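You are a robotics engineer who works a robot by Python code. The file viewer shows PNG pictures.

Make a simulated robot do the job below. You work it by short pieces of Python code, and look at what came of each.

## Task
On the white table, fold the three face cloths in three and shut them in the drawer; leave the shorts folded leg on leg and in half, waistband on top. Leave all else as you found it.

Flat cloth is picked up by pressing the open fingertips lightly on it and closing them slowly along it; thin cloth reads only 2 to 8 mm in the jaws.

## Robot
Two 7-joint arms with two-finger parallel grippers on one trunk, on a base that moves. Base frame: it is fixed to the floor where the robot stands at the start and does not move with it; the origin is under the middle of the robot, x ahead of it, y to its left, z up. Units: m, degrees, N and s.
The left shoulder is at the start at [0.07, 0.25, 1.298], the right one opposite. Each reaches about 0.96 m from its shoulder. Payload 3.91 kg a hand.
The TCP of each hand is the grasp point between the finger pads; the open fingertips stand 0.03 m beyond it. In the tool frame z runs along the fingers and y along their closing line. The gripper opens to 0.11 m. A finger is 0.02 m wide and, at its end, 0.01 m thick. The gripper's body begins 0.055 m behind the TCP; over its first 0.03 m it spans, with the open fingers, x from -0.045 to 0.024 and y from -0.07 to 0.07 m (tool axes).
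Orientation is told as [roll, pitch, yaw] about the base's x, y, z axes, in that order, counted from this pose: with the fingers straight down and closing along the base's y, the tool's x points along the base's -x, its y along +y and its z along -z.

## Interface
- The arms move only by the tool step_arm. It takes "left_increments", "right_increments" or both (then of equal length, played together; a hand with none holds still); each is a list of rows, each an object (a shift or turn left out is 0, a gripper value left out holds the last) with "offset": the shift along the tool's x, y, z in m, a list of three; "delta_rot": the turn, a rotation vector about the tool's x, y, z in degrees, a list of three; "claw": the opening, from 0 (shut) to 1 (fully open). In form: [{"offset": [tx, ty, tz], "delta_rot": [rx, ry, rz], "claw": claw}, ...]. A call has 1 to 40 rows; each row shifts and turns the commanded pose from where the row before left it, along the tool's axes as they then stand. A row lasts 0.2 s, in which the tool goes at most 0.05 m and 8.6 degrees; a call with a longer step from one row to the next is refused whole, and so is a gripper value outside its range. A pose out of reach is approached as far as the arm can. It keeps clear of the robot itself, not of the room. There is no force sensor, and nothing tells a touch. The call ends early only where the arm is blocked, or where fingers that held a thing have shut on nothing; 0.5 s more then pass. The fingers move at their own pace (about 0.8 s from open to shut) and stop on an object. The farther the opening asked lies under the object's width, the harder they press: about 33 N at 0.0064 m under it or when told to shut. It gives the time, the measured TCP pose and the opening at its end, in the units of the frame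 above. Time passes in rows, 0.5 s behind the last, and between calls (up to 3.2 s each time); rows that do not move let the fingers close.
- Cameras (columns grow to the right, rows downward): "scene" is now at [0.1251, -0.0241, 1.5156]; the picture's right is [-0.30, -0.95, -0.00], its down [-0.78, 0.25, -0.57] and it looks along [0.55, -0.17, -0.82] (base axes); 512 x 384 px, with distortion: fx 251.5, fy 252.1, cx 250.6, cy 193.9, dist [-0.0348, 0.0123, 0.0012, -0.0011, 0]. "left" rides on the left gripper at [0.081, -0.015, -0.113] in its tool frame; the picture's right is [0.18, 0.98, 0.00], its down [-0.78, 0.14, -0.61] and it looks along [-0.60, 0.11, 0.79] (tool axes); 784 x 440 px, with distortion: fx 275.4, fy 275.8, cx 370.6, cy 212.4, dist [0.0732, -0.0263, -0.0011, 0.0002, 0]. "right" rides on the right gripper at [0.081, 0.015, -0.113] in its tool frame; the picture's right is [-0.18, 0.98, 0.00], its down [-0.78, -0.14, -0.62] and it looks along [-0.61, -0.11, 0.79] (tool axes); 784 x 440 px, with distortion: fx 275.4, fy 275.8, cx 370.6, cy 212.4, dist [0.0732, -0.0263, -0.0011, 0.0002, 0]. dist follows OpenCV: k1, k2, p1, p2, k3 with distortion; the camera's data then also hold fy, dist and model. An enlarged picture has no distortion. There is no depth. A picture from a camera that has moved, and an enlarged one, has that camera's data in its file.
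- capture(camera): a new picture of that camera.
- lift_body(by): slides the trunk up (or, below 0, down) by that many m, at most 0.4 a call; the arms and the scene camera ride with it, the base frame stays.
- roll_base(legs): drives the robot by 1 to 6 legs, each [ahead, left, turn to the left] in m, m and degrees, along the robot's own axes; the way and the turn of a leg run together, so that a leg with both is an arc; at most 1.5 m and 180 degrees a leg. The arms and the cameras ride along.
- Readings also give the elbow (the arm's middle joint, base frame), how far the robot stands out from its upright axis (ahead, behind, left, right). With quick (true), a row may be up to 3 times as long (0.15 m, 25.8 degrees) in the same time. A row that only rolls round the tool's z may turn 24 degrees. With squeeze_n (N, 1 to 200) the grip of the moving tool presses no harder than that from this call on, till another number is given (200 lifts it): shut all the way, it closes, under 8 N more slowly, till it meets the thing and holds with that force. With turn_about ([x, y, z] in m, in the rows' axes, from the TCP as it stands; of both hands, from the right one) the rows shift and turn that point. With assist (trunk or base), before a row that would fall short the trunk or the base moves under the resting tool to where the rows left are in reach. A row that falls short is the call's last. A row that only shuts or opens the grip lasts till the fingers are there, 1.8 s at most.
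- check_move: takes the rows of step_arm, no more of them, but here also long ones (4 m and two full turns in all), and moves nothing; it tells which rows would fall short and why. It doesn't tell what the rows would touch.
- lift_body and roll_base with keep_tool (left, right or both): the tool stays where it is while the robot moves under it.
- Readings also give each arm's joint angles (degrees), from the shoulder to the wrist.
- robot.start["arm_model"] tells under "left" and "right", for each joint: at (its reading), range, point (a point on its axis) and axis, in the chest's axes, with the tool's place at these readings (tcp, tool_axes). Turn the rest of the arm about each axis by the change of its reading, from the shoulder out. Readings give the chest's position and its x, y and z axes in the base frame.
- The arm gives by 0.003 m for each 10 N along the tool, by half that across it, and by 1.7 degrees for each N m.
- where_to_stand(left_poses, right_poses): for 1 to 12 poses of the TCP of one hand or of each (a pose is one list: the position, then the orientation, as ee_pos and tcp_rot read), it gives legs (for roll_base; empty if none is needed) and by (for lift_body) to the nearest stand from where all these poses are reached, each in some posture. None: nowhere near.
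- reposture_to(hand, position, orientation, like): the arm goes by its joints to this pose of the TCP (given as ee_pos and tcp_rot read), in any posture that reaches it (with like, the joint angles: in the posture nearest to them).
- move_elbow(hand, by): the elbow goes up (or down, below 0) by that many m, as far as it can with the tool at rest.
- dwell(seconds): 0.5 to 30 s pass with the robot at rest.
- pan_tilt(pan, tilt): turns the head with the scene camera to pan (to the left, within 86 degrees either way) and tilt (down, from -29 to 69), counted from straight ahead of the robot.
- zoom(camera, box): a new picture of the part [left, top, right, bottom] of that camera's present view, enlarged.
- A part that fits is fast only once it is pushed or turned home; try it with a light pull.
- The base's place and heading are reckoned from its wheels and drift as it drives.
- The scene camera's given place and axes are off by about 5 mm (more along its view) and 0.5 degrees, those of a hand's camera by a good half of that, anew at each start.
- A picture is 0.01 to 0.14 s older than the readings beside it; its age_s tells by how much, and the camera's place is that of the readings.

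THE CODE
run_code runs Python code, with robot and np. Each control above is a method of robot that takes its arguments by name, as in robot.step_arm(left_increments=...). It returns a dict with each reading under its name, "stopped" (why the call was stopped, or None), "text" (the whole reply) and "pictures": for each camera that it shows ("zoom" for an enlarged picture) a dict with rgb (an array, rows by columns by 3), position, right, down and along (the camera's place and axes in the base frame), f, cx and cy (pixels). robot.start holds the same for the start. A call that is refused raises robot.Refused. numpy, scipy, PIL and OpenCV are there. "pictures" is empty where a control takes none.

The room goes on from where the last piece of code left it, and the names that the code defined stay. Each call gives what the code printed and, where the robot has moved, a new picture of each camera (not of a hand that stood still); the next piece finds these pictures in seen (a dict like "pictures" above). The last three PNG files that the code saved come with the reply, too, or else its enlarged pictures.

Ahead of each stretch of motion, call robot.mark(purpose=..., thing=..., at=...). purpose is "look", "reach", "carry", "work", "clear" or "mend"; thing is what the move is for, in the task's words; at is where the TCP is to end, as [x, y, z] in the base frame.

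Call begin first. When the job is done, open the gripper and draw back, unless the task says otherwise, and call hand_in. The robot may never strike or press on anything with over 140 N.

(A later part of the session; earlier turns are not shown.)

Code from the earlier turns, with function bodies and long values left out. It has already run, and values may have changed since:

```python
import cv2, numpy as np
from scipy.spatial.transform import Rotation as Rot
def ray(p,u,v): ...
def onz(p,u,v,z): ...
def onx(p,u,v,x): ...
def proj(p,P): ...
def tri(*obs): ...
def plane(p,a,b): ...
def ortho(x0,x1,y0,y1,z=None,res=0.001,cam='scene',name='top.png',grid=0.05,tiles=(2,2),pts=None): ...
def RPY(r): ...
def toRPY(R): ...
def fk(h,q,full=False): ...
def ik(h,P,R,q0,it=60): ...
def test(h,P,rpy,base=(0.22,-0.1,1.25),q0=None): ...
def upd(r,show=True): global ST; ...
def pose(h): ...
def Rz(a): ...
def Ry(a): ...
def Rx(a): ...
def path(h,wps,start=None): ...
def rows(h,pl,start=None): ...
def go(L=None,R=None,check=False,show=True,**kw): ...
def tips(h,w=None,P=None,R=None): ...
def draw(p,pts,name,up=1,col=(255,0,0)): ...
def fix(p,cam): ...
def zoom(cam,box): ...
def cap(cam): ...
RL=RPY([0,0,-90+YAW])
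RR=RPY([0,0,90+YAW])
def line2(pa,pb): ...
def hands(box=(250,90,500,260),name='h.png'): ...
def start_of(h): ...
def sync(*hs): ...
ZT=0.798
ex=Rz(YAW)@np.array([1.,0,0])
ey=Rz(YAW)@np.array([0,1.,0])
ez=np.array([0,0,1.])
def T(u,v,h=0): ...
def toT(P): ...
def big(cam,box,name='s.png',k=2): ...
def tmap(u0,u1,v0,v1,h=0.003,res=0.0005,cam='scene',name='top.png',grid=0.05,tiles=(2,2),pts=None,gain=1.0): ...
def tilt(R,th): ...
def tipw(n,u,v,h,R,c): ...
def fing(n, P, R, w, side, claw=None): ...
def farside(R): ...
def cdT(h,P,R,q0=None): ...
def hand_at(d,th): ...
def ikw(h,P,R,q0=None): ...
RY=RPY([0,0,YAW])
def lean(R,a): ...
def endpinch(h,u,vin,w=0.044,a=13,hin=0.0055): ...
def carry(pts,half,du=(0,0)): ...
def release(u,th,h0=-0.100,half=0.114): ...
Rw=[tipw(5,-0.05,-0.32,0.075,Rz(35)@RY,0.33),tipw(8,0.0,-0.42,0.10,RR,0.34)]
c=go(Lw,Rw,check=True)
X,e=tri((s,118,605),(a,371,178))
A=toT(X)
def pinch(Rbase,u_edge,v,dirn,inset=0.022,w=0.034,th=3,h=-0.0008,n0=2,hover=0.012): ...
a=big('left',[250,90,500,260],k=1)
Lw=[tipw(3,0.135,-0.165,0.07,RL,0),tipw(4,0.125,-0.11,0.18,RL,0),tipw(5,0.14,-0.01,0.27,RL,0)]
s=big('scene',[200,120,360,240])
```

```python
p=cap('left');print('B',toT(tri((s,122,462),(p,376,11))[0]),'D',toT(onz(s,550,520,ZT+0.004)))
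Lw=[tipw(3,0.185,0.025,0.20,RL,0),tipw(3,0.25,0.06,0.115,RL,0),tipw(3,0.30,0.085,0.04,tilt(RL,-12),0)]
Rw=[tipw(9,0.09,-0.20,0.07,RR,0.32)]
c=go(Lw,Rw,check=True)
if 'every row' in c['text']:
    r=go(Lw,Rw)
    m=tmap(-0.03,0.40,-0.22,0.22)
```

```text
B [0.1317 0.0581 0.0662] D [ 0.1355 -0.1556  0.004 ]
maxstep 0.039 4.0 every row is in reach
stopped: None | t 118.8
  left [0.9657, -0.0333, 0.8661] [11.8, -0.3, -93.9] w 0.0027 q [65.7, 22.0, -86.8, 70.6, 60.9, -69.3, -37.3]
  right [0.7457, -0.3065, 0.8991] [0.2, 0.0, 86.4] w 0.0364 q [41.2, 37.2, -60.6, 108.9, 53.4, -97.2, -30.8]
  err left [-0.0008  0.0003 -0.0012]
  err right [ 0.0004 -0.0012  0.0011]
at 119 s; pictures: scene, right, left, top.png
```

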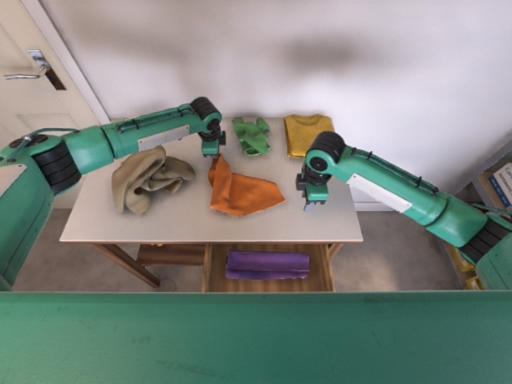

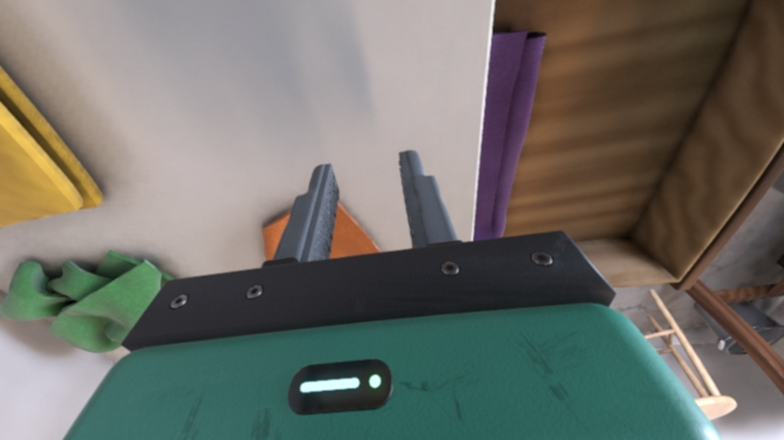

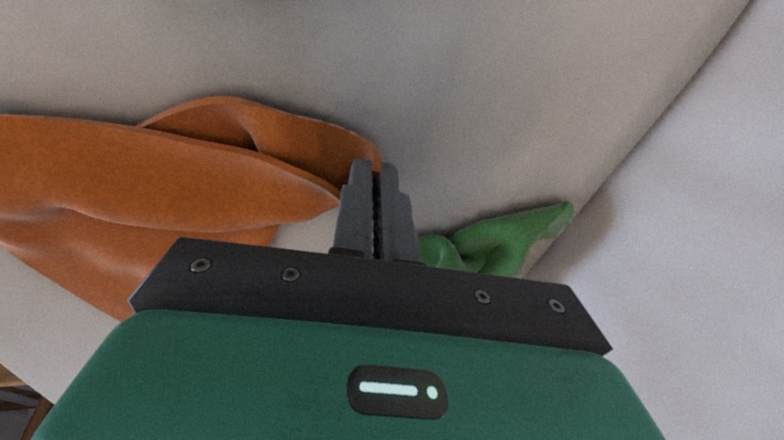

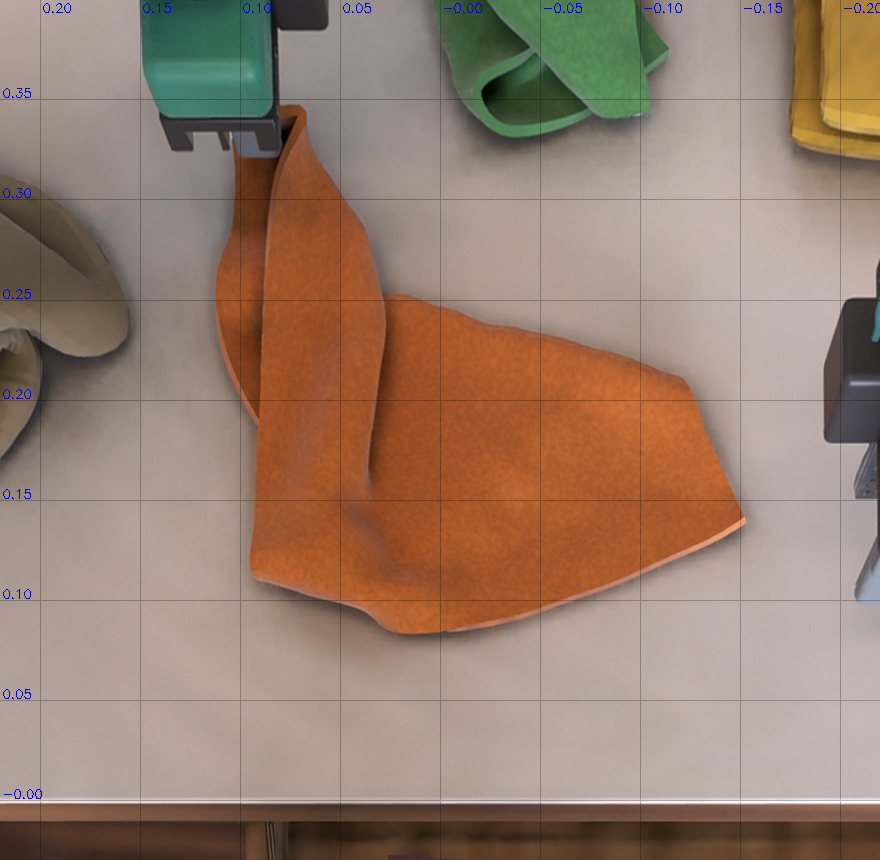

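```python
RLb=Rz(-8)@RL;RRd=Rz(24)@RR
Lw=[tipw(2,0.30,0.085,0.042,tilt(RL,-12),0.25),tipw(2,0.285,0.092,0.08,tilt(RL,-8),0.3),tipw(6,0.112,0.083,0.05,RLb,0.31)]
Rw=[(3,None,None,None),tipw(7,0.140,-0.139,0.04,RRd,0.31)]
robot.mark(purpose='reach',thing='orange face cloth',at=list(T(0.13,0.083,0.03)))
r=go(Lw,Rw)
m=tmap(-0.03,0.40,-0.22,0.22)
a,b=hands((170,30,590,270))
```

```text
stopped: None | t 121.7
  left [0.7847, -0.0229, 0.8771] [0.0, -0.4, -101.6] w 0.0336 q [63.1, 33.2, -90.3, 101.2, 64.7, -79.6, -27.7]
  right [0.7997, -0.2481, 0.869] [0.0, 0.2, 110.2] w 0.0335 q [47.1, 27.3, -67.4, 94.9, 52.5, -92.6, -54.8]
  err left [-0.0003  0.0013 -0.0009]
  err right [ 0.0007 -0.0006  0.001 ]
at 122 s; pictures: scene, right, left, top.png, h.png
```

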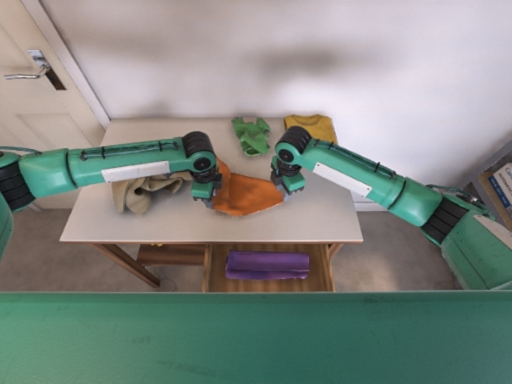

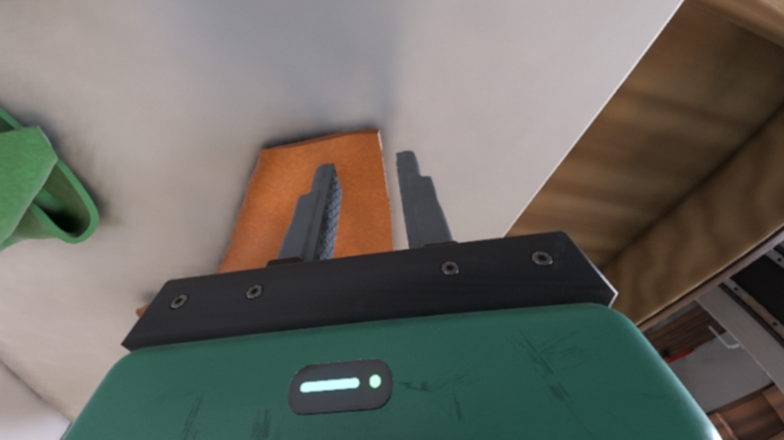

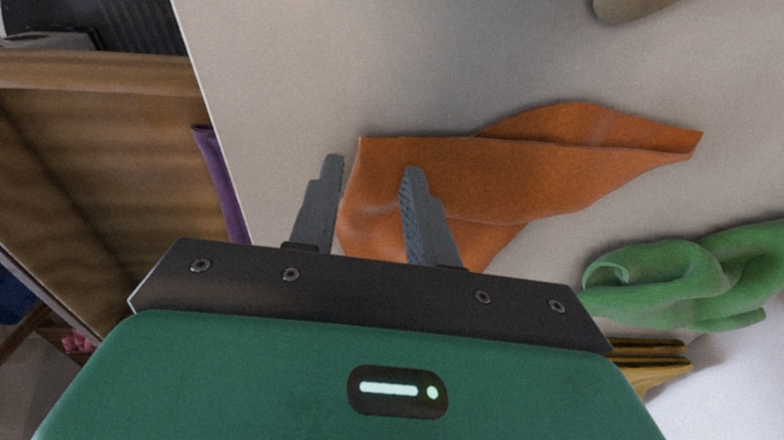

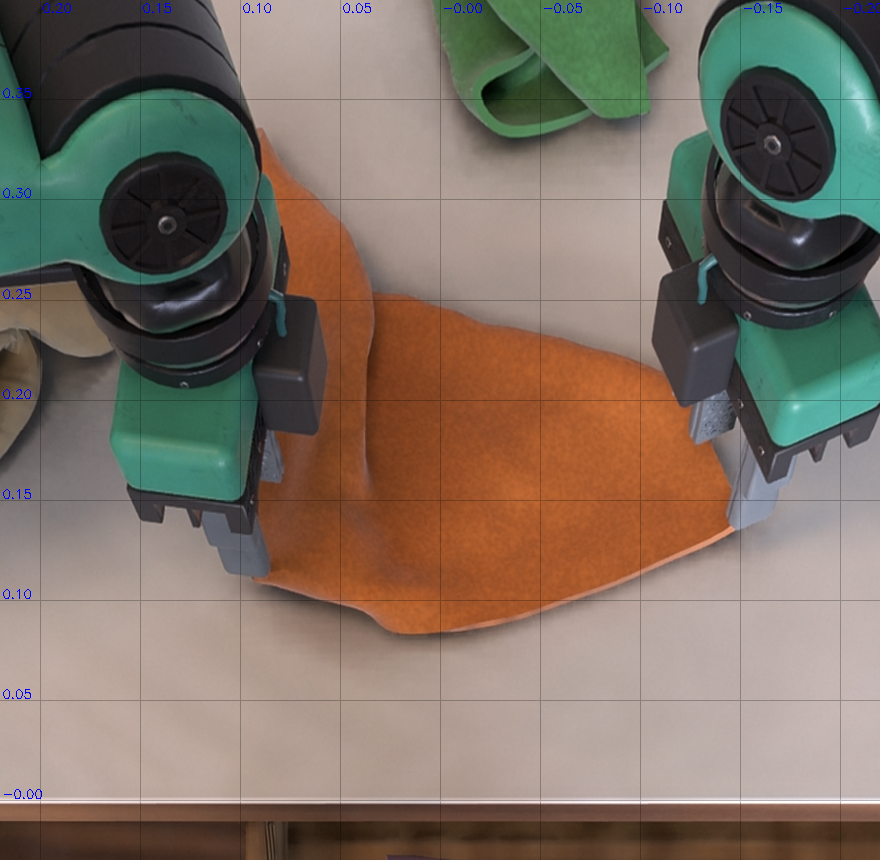

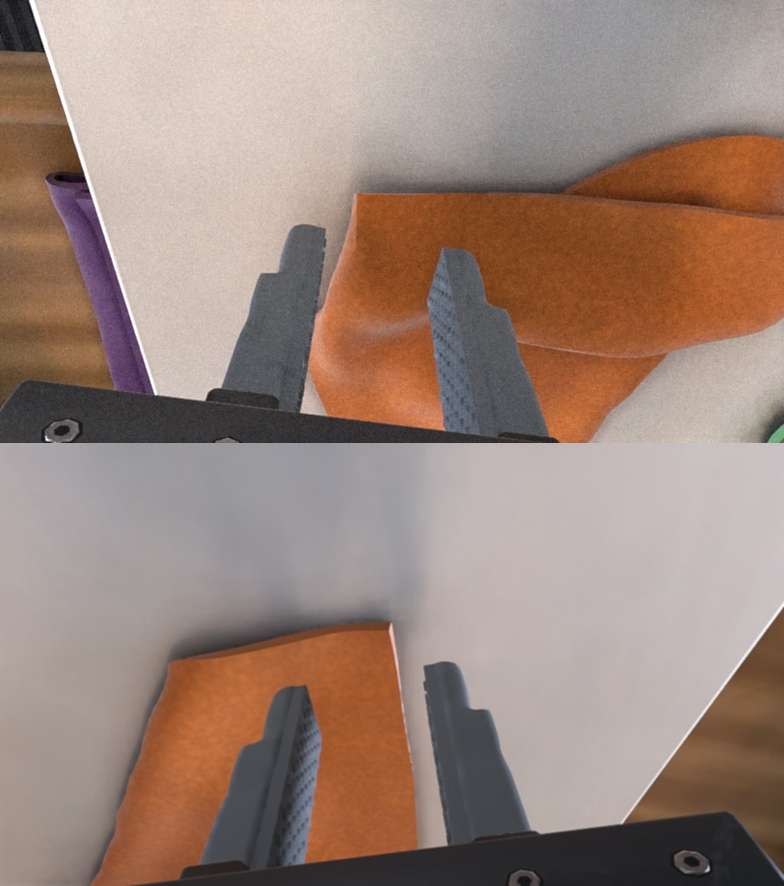

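```python
def mray(m,u,v):
    P=T(u,v,m['h']);r=P-m['pos'];return m['pos'],r/np.linalg.norm(r)
def tri_m(m,u,v,p,x,y):
    A=np.zeros((3,3));bb=np.zeros(3);rs=[mray(m,u,v),ray(p,x,y)]
    for o,r in rs: M=np.eye(3)-np.outer(r,r);A+=M;bb+=M@o
    X=np.linalg.solve(A,bb);return toT(X),[round(float(np.linalg.norm(np.cross(r,X-o))),4) for o,r in rs]
print(tri_m(m,0.110,0.094,a,357,196),tri_m(m,0.1395,-0.152,b,390,625-443))
B=toT(onz(a,357,196,ZT+0.005));Dc=toT(onz(b,390,625-443,ZT+0.005));print(B,Dc)
def pinch2(h,corner,ang,side,inset=0.021,lat=0.012,w=0.034,th=3,hh=-0.0008,n0=2,hover=0.014,Rbase=None):
    # ang: direction (deg from +u toward +v) pointing from the pinched edge into the cloth; side=+1 if the cloth lies to the left of that direction
    din=Rz(ang)@ex;dl=Rz(ang)@ey
    if Rbase is None:
        a2=(ang+90)%180-90;Rbase=Rz(a2)@(RL if h=='left' else RR)
    R=Rot.from_rotvec(dl*np.radians(-th)).as_matrix()@Rbase
    s=1 if R[:,1]@din>0 else -1
    P=T(corner[0],corner[1],0)+inset*din+side*lat*dl
    return [fing(n0,P+hover*ez,R,w,s),fing(2,P+hh*ez,R,w,s),fing(6,P+(hh+0.001)*ez,R,0.004,s,0),(1,None,None,0)]
Lw=pinch2('left',B,-8,-1);Rw=pinch2('right',Dc,24,1)
r=go(Lw,Rw)
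a,b=hands()
```

```text
(array([0.1038, 0.092 , 0.0141]), [0.0001, 0.0001]) (array([ 0.1378, -0.1523,  0.0049]), [0.0008, 0.0008])
[0.1035 0.0882 0.005 ] [ 0.1373 -0.153   0.005 ]
stopped: None | t 124.1
  left [0.7911, -0.0325, 0.8301] [3.2, -0.4, -101.7] w 0.0048 q [59.4, 30.7, -91.8, 96.3, 58.5, -74.4, -27.9]
  right [0.8079, -0.2445, 0.8328] [-3.2, 0.0, 110.4] w 0.0066 q [44.8, 26.5, -68.4, 91.2, 48.7, -86.0, -56.6]
  err left [-0.0004  0.0013  0.002 ]
  err right [ 0.0003 -0.0005  0.0047]
at 124 s; pictures: scene, right, left, h.png
```

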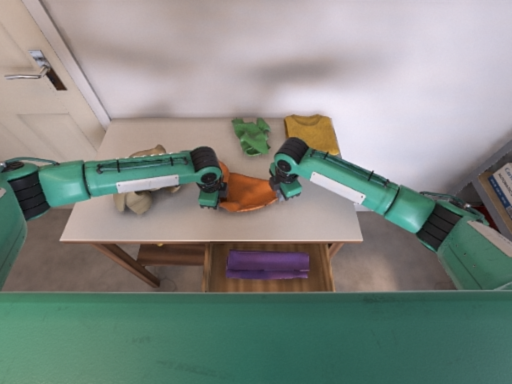

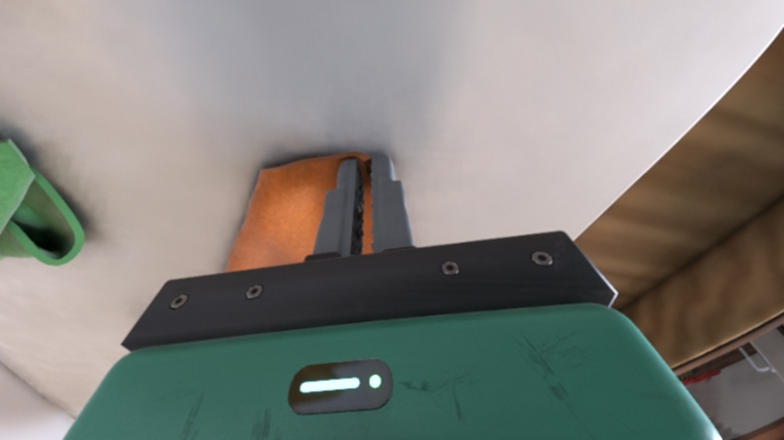

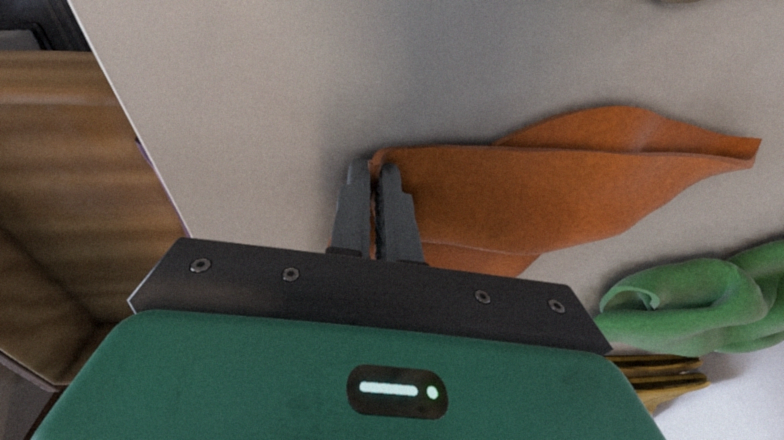

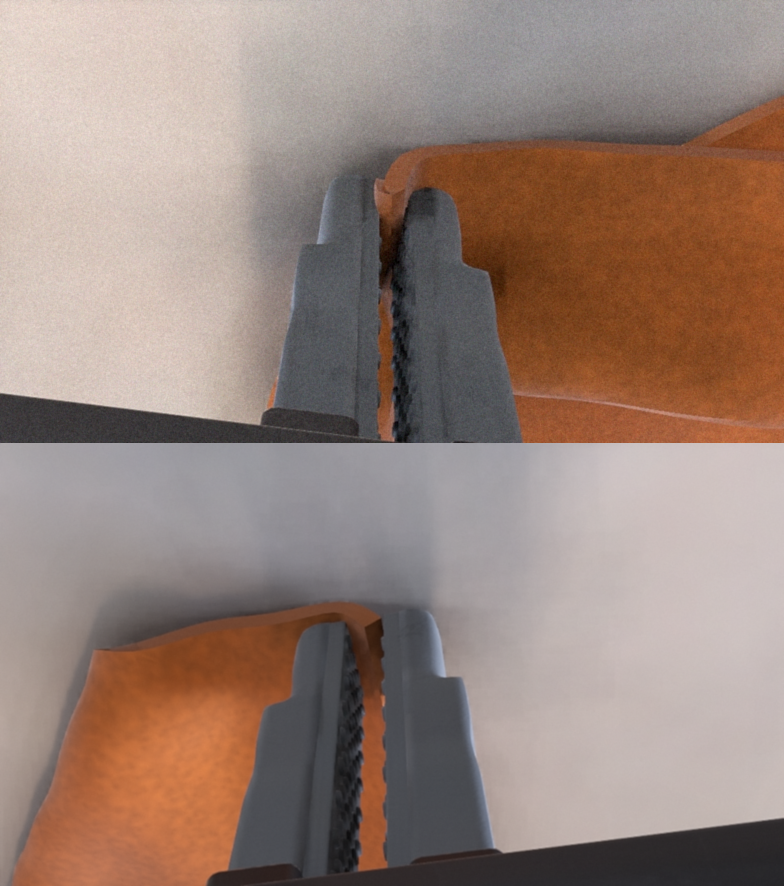

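```python
Lw=[tipw(4,0.14,0.085,0.09,Rz(-4)@RL,0),tipw(4,0.185,0.102,0.22,RL,0),tipw(4,0.235,0.113,0.29,RL,0)]
Rw=[tipw(4,0.15,-0.130,0.09,Rz(10)@RR,0),tipw(4,0.185,-0.123,0.22,RR,0),tipw(4,0.235,-0.119,0.29,RR,0)]
robot.mark(purpose='work',thing='orange face cloth',at=list(Lw[-1][1]))
r=go(Lw,Rw)
s=big('scene',[175,85,325,198])
a,b=hands((220,20,520,260))
```

```text
stopped: None | t 126.8
  left [0.9106, -0.0005, 1.1168] [-0.2, -0.5, -93.9] w 0.0048 q [83.1, 31.3, -78.1, 88.6, 84.1, -97.6, -33.9]
  right [0.8965, -0.2327, 1.1186] [0.2, -0.1, 86.6] w 0.0034 q [78.3, 22.9, -70.5, 85.5, 77.7, -103.5, -30.9]
  err left [ 0.001   0.0015 -0.0012]
  err right [0.0014 0.0008 0.0006]
at 127 s; pictures: scene, right, left, s.png, h.png
```

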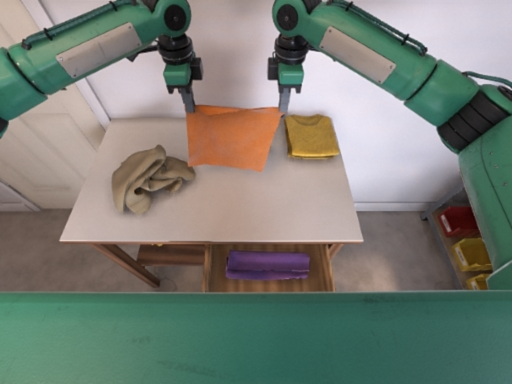

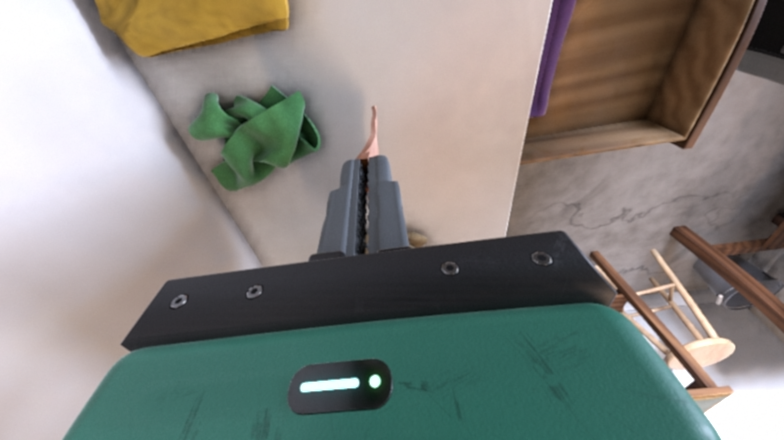

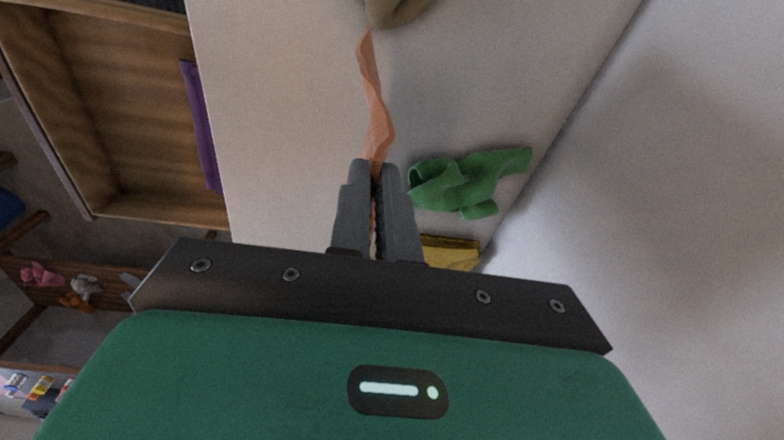

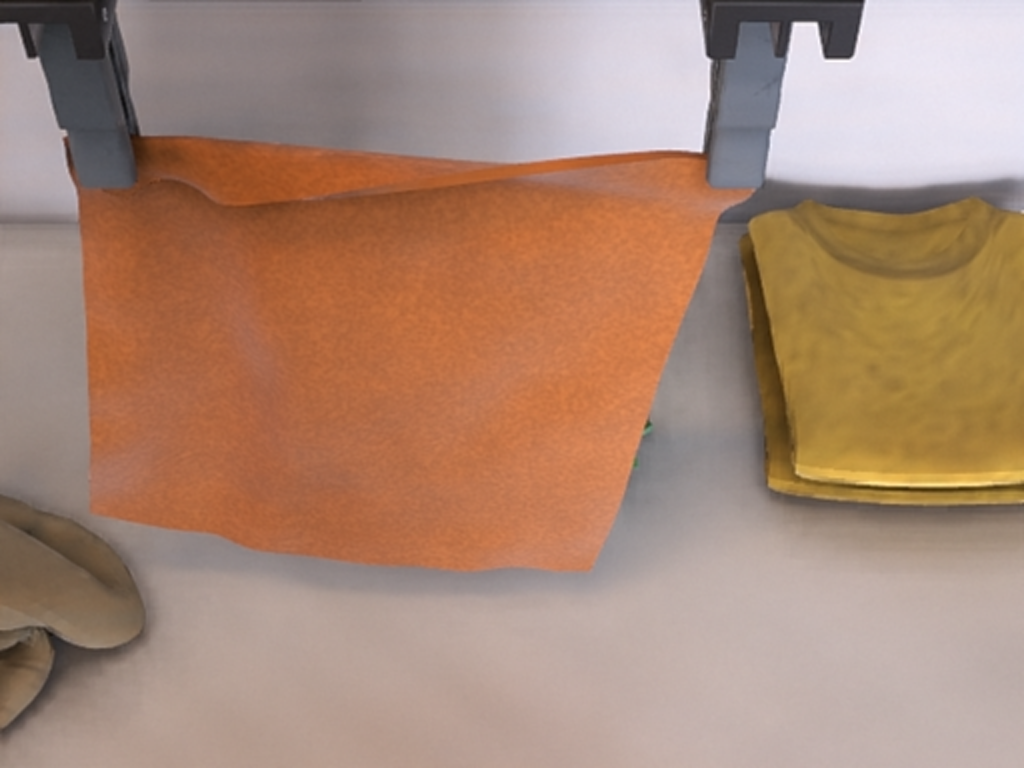

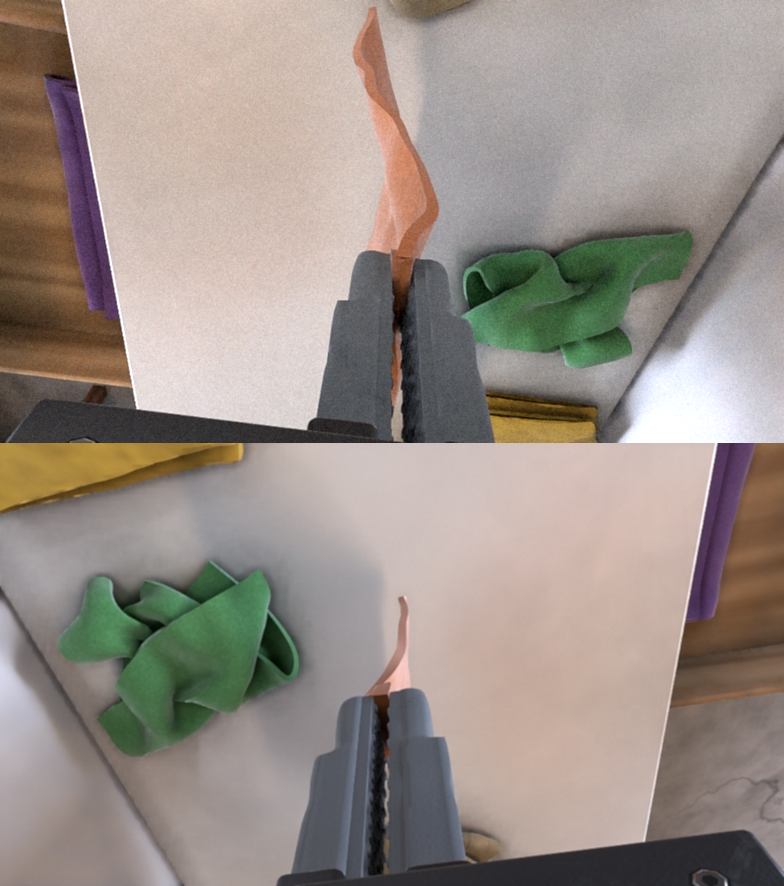

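```python
X,e=tri((s,91,512),(a,373,8));BL=toT(X);print(BL,e)
X,e=tri((s,593,572),(b,403,597-443));BR=toT(X);print(BR,e)
tl=toT(pose('left')[0]-0.03*ez);tr=toT(pose('right')[0]-0.03*ez);print(tl,tr,np.linalg.norm(BL-BR),np.linalg.norm(BL-tl),np.linalg.norm(BR-tr))
```

```text
[0.2161 0.1631 0.1136] [0.006356355284325258, 0.006356355284325235]
[ 0.2334 -0.0778  0.0484] [0.003188554947435634, 0.0031885549474354805]
[0.2359 0.1145 0.2888] [ 0.2364 -0.1181  0.2906] 0.2501636085866472 0.18287717294244094 0.24552608252877758
at 127 s; pictures: none, as the robot has not moved
```

```python
vl,vr=0.108,-0.122
Lw=[tipw(n,u,vl,h,RL,0) for n,u,h in[(4,0.262,0.205),(5,0.195,0.130),(4,0.125,0.065),(4,0.068,0.018)]]
Rw=[tipw(n,u,vr,h,RR,0) for n,u,h in[(4,0.262,0.240),(5,0.188,0.160),(4,0.110,0.085),(4,0.033,0.018)]]
robot.mark(purpose='work',thing='orange face cloth',at=list(Lw[-1][1]))
r=go(Lw,Rw)
m=tmap(-0.03,0.37,-0.22,0.22)
a,b=hands((0,20,784,300))
```

```text
stopped: None | t 131.2
  left [0.7427, 0.0049, 0.8451] [0.0, -0.3, -93.9] w 0.0048 q [58.3, 37.7, -91.6, 106.5, 59.4, -77.4, -17.8]
  right [0.6941, -0.224, 0.8466] [-0.2, -0.2, 86.3] w 0.0034 q [51.3, 32.4, -85.7, 109.4, 53.4, -84.9, -12.5]
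  err left [ 0.0001  0.0014 -0.0009]
  err right [ 0.0008 -0.0002  0.0006]
at 131 s; pictures: scene, right, left, top.png, h.png
```

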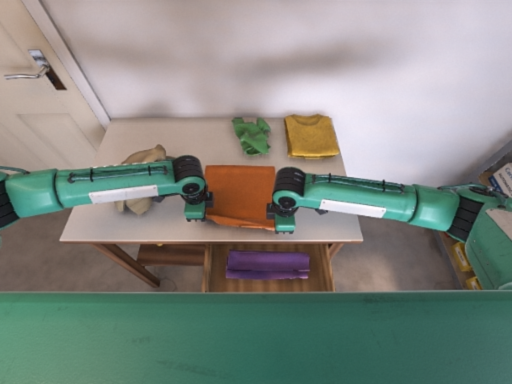

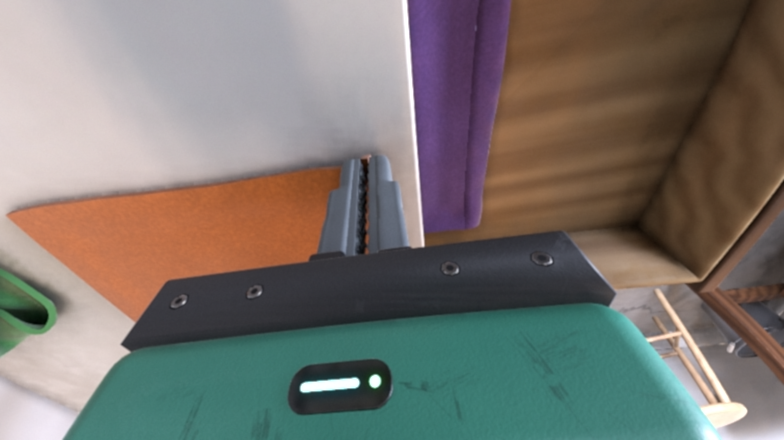

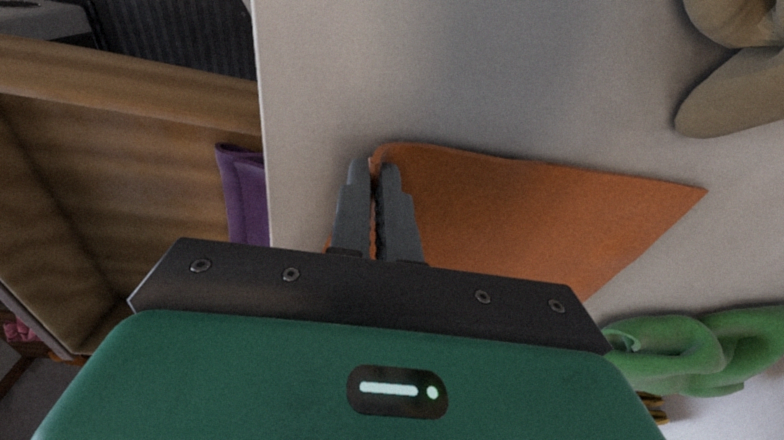

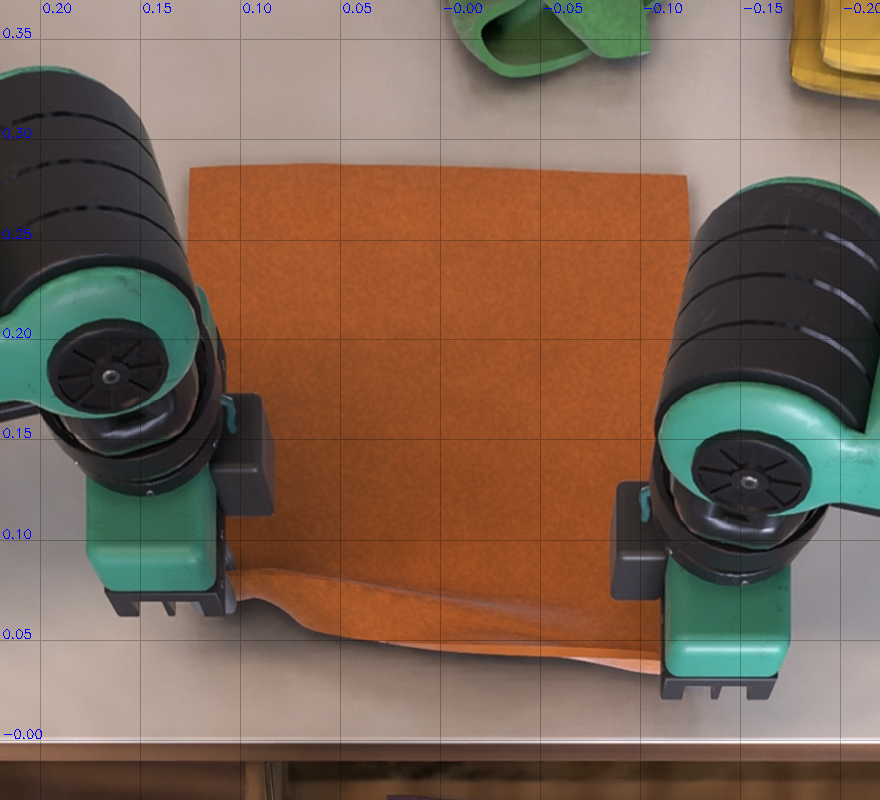

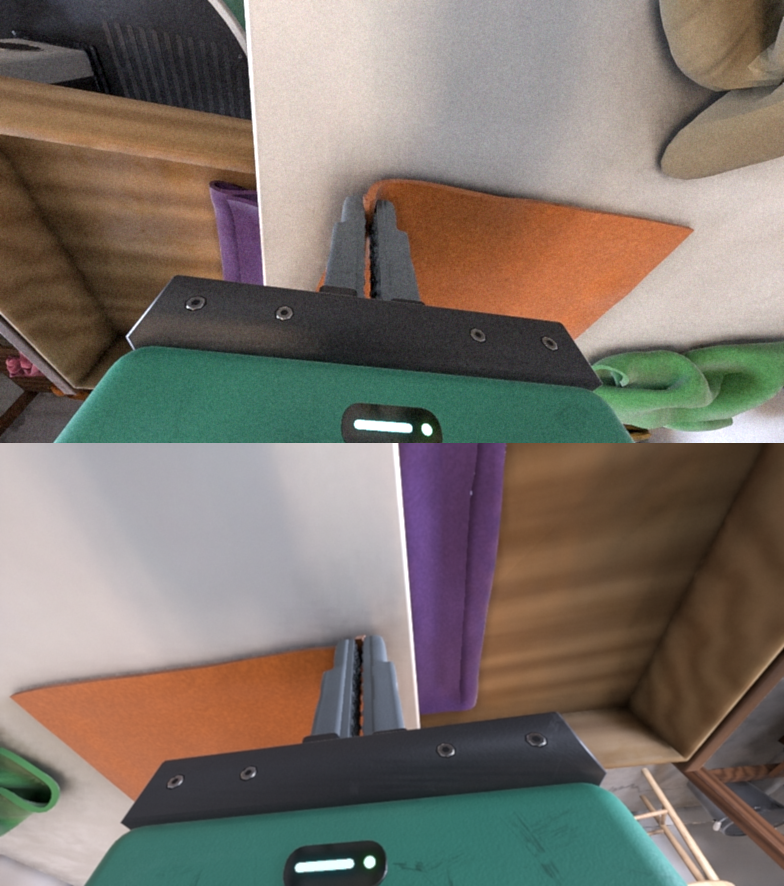

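```python
Lw=[tipw(n,u,0.110,h,tilt(RL,th),0) for n,u,h,th in[(2,0.082,0.040,5),(2,0.105,0.050,13),(2,0.125,0.040,22),(3,0.134,0.016,28)]]
Rw=[tipw(n,u,-0.120,h,tilt(RR,th),0) for n,u,h,th in[(2,0.060,0.055,5),(2,0.105,0.070,13),(2,0.143,0.050,22),(3,0.162,0.016,28)]]
c=go(Lw,Rw,check=True)
if 'every row' in c['text']:
    robot.mark(purpose='work',thing='orange face cloth',at=list(Lw[-1][1]))
    r=go(Lw,Rw)
    m=tmap(0.03,0.33,-0.2,0.2)
    a,b=hands((130,20,630,300))
```

```text
maxstep 0.026 4.5 every row is in reach
stopped: None | t 134.2
  left [0.8228, 0.0016, 0.8393] [-28.0, -0.4, -93.7] w 0.0046 q [61.7, 24.4, -87.4, 71.0, 89.0, -91.9, -43.8]
  right [0.8377, -0.2321, 0.8415] [28.0, 0.1, 86.3] w 0.0034 q [58.7, 14.9, -78.4, 60.4, 81.7, -97.6, -45.3]
  err left [ 0.0001  0.0011 -0.0012]
  err right [ 0.0015 -0.0013  0.001 ]
at 134 s; pictures: scene, right, left, top.png, h.png
```

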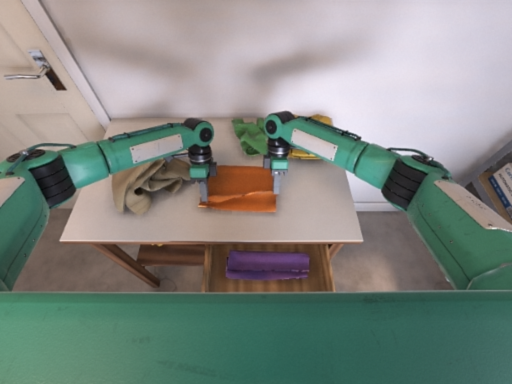

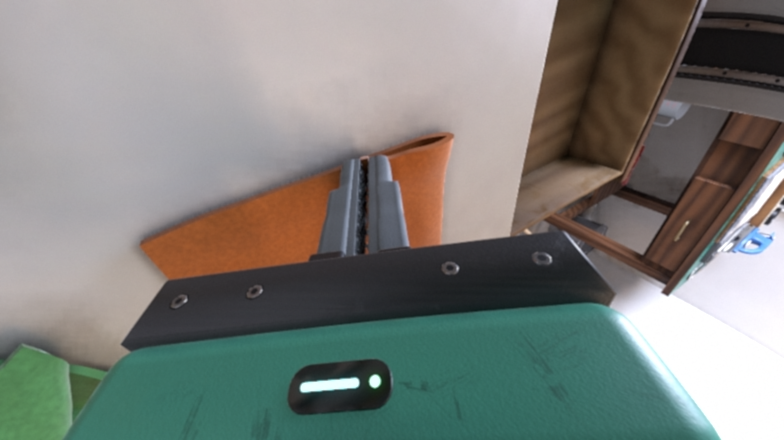

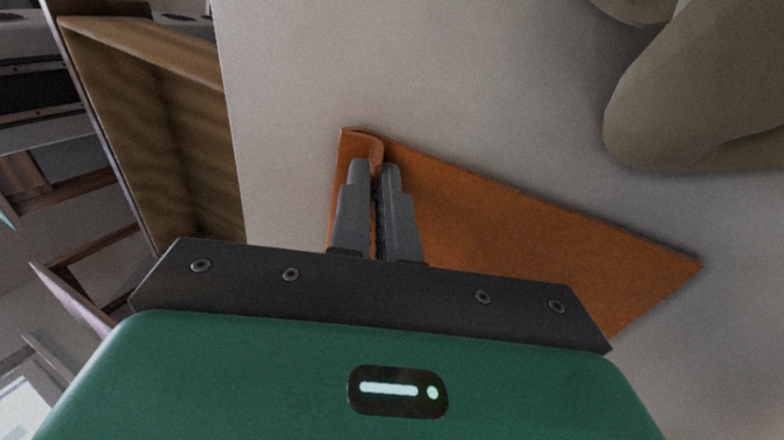

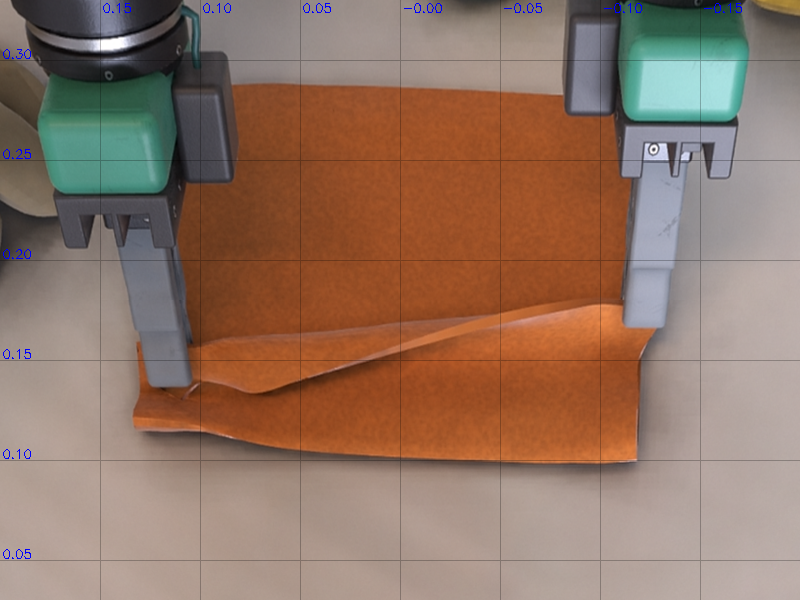

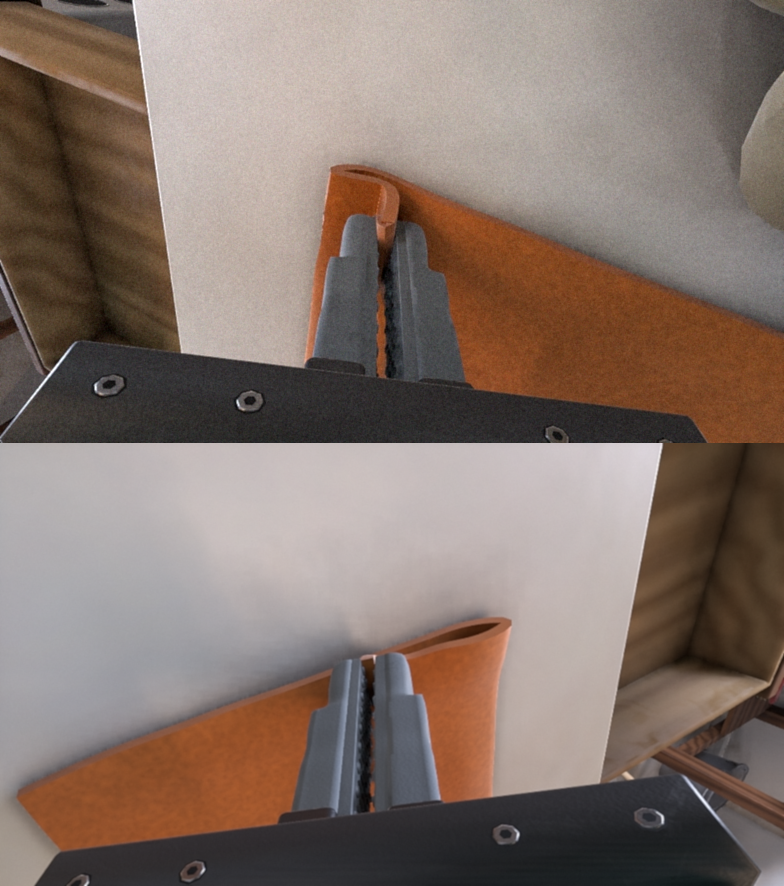

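```python
Ra,Rb=tilt(RL,28),tilt(RR,28)
Lw=[tipw(2,0.125,0.109,0.019,Ra,0),tipw(2,0.125,0.109,0.021,Ra,0.22),tipw(3,0.165,0.110,0.040,tilt(RL,18),0.27),tipw(5,0.280,0.113,0.040,tilt(RL,3),0.31)]
Rw=[tipw(2,0.169,-0.117,0.016,Rb,0),tipw(2,0.169,-0.117,0.020,Rb,0.2),tipw(3,0.195,-0.115,0.045,tilt(RR,18),0.25),tipw(5,0.276,-0.111,0.040,tilt(RR,3),0.31)]
c=go(Lw,Rw,check=True)
if 'every row' in c['text']:
    robot.mark(purpose='reach',thing='orange face cloth',at=list(Lw[-1][1]))
    r=go(Lw,Rw)
    m=tmap(0.03,0.33,-0.2,0.2)
    a,b=hands((100,20,660,300))
```

```text
maxstep 0.026 3.3 every row is in reach
stopped: None | t 137.2
  left [0.9563, -0.0044, 0.8665] [-3.1, -0.2, -93.8] w 0.0326 q [67.2, 20.9, -86.0, 62.5, 74.9, -78.5, -47.8]
  right [0.9389, -0.2297, 0.8686] [3.0, 0.3, 86.3] w 0.033 q [64.2, 14.0, -79.9, 59.8, 68.3, -82.6, -44.6]
  err left [ 0.0002  0.0005 -0.0015]
  err right [ 0.0008 -0.0015  0.0006]
at 137 s; pictures: scene, right, left, top.png, h.png
```

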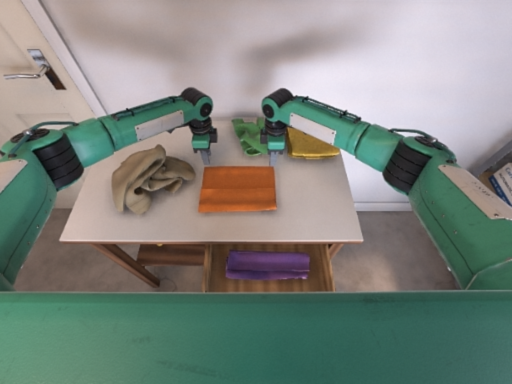

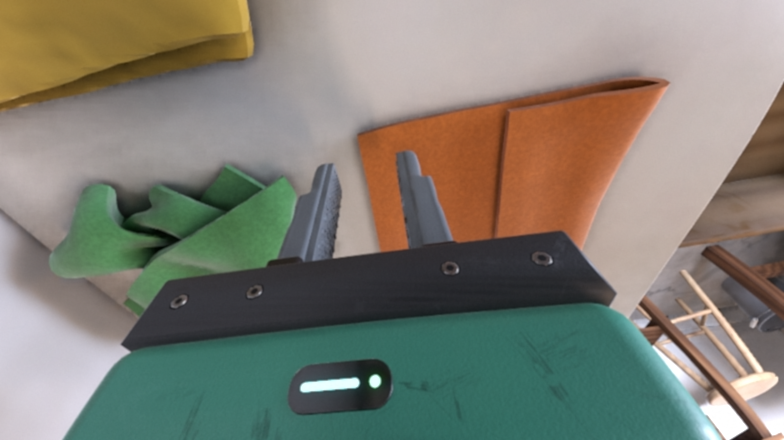

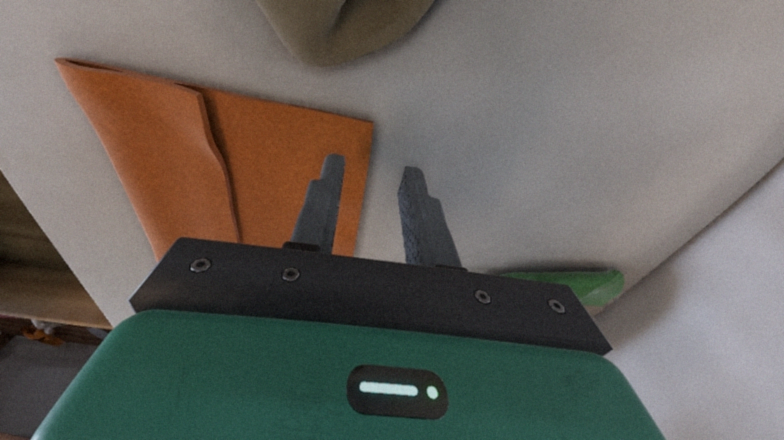

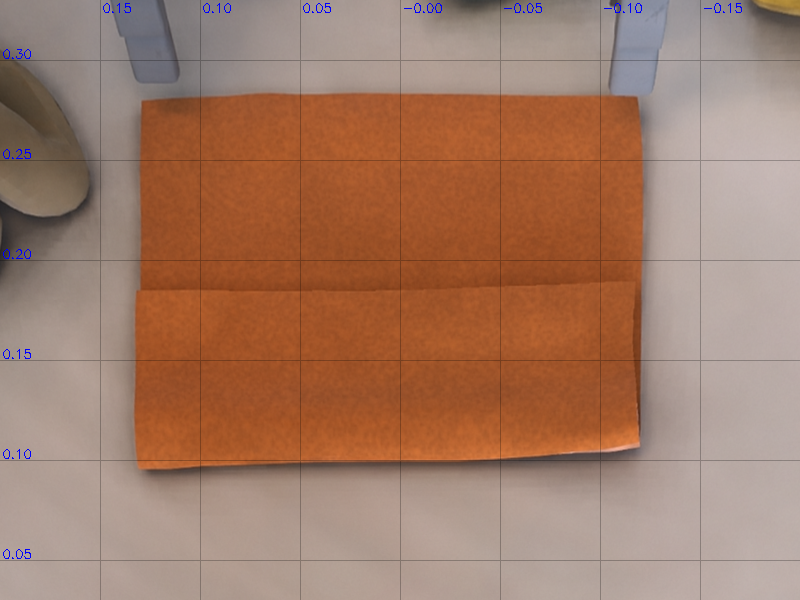

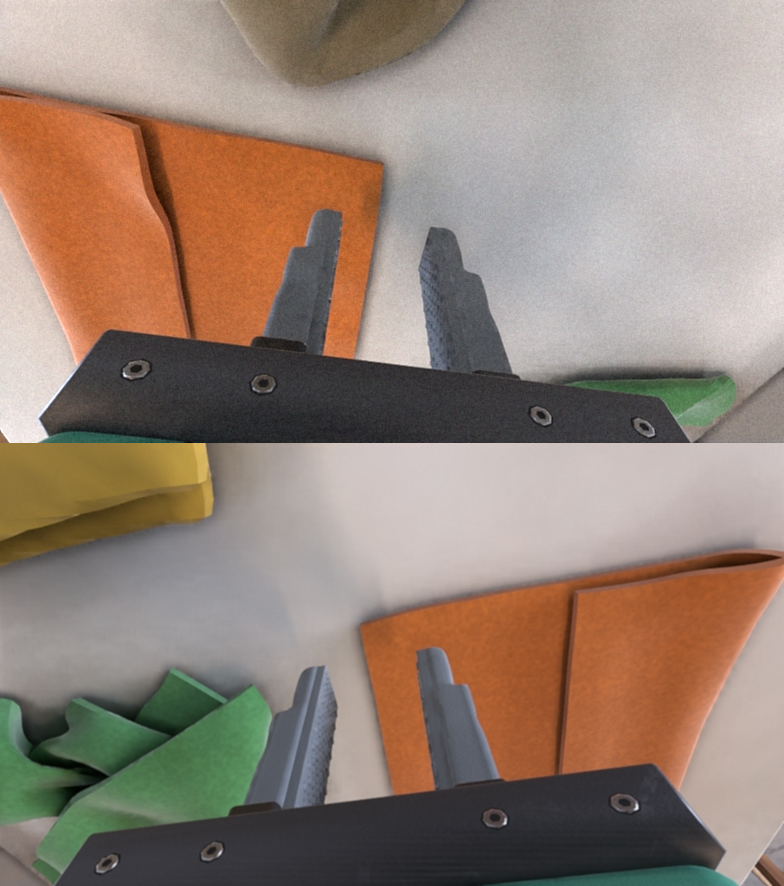

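```python
FL=toT(onz(a,383,164,0.801));FR=toT(onz(b,361,626-443,0.801));print(FL,FR)
Lw=pinch2('left',FL,180,1,Rbase=RL,inset=0.020,hh=-0.0012);Rw=pinch2('right',FR,180,-1,Rbase=RR,inset=0.020,hh=-0.0002)
print(toT(Lw[-2][1]),toT(Rw[-2][1]),Lw[0][2][:,2]@ex)
r=go(Lw,Rw)
a,b=hands()
```

```text
[0.2755 0.1318 0.003 ] [ 0.28   -0.1212  0.003 ]
[0.259  0.1198 0.0297] [ 0.2635 -0.1092  0.0307] -0.05233595624294384
stopped: None | t 139.7
  left [0.9362, 0.0037, 0.8295] [-3.0, -0.6, -93.9] w 0.0064 q [64.3, 22.3, -87.6, 63.9, 73.8, -74.8, -47.0]
  right [0.9257, -0.2251, 0.8339] [3.1, -0.1, 86.5] w 0.0038 q [61.2, 13.3, -80.2, 58.6, 66.7, -79.9, -45.0]
  err left [0.0022 0.0004 0.0018]
  err right [0.0015 0.0004 0.0052]
at 140 s; pictures: scene, right, left, h.png
```

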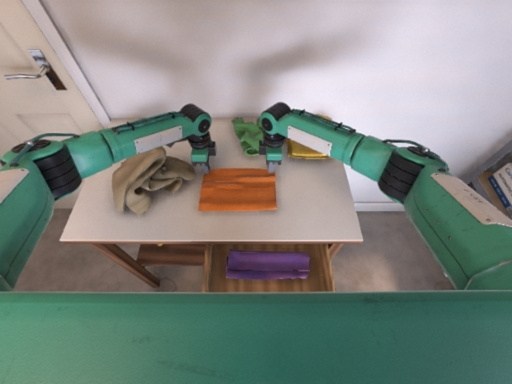

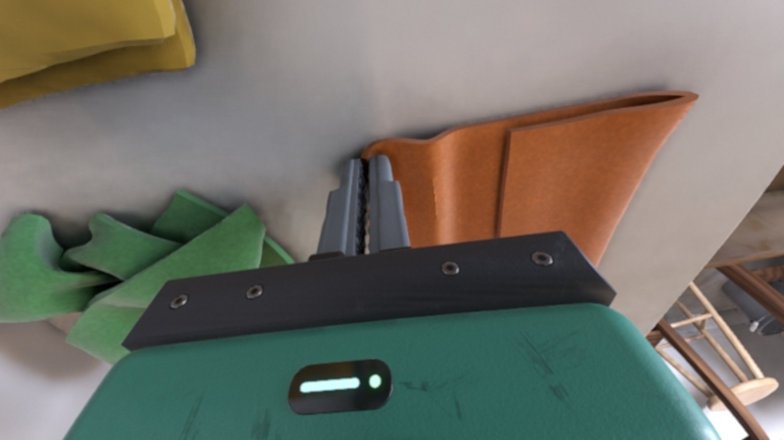

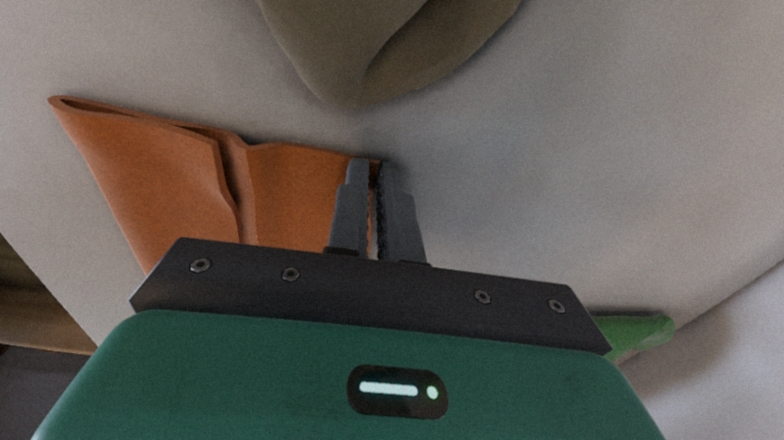

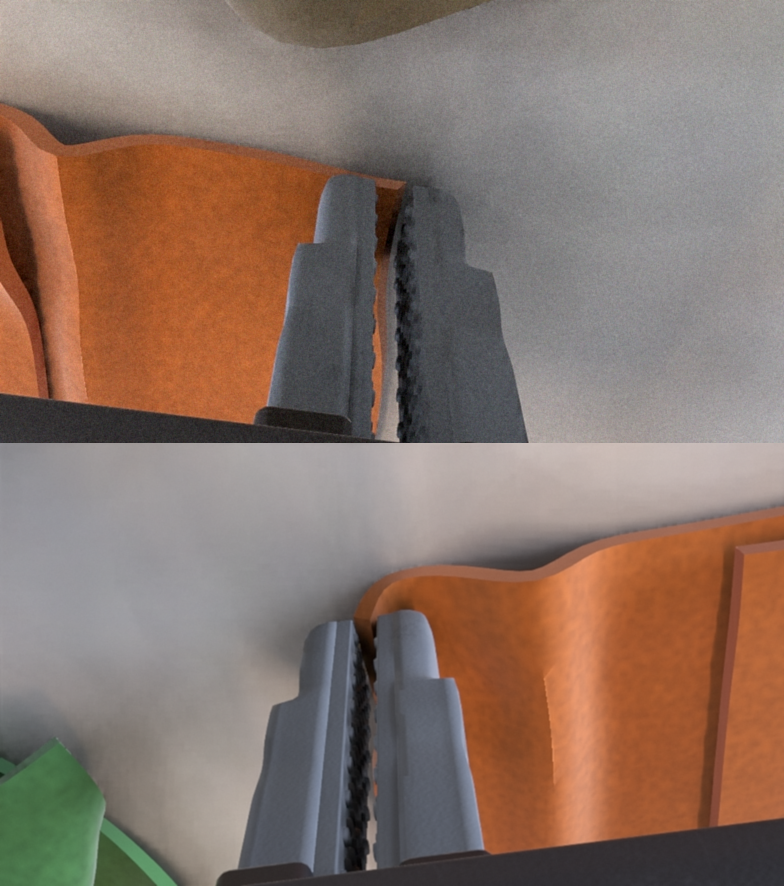

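```python
robot.mark(purpose='work',thing='orange face cloth',at=list(T(0.23,0.12,0.08)))
Lw=[tipw(2,0.256,0.120,0.018,RL,0),tipw(2,0.243,0.120,0.045,tilt(RL,-6),0)]
Rw=[tipw(2,0.260,-0.109,0.018,RR,0),tipw(2,0.245,-0.109,0.045,tilt(RR,-6),0)]
r=go(Lw,Rw)
a,b=hands((100,20,660,300))
```

```text
stopped: None | t 141.0
  left [0.9151, 0.0058, 0.8717] [5.7, -0.3, -93.9] w 0.0027 q [65.9, 29.5, -88.0, 81.0, 65.8, -73.4, -35.7]
  right [0.9031, -0.2249, 0.8745] [-5.9, 0.1, 86.3] w 0.0027 q [62.7, 20.7, -82.4, 76.9, 60.4, -78.7, -32.8]
  err left [ 0.0002  0.0011 -0.0011]
  err right [ 0.0006 -0.0009  0.0017]
at 141 s; pictures: scene, right, left, h.png
```

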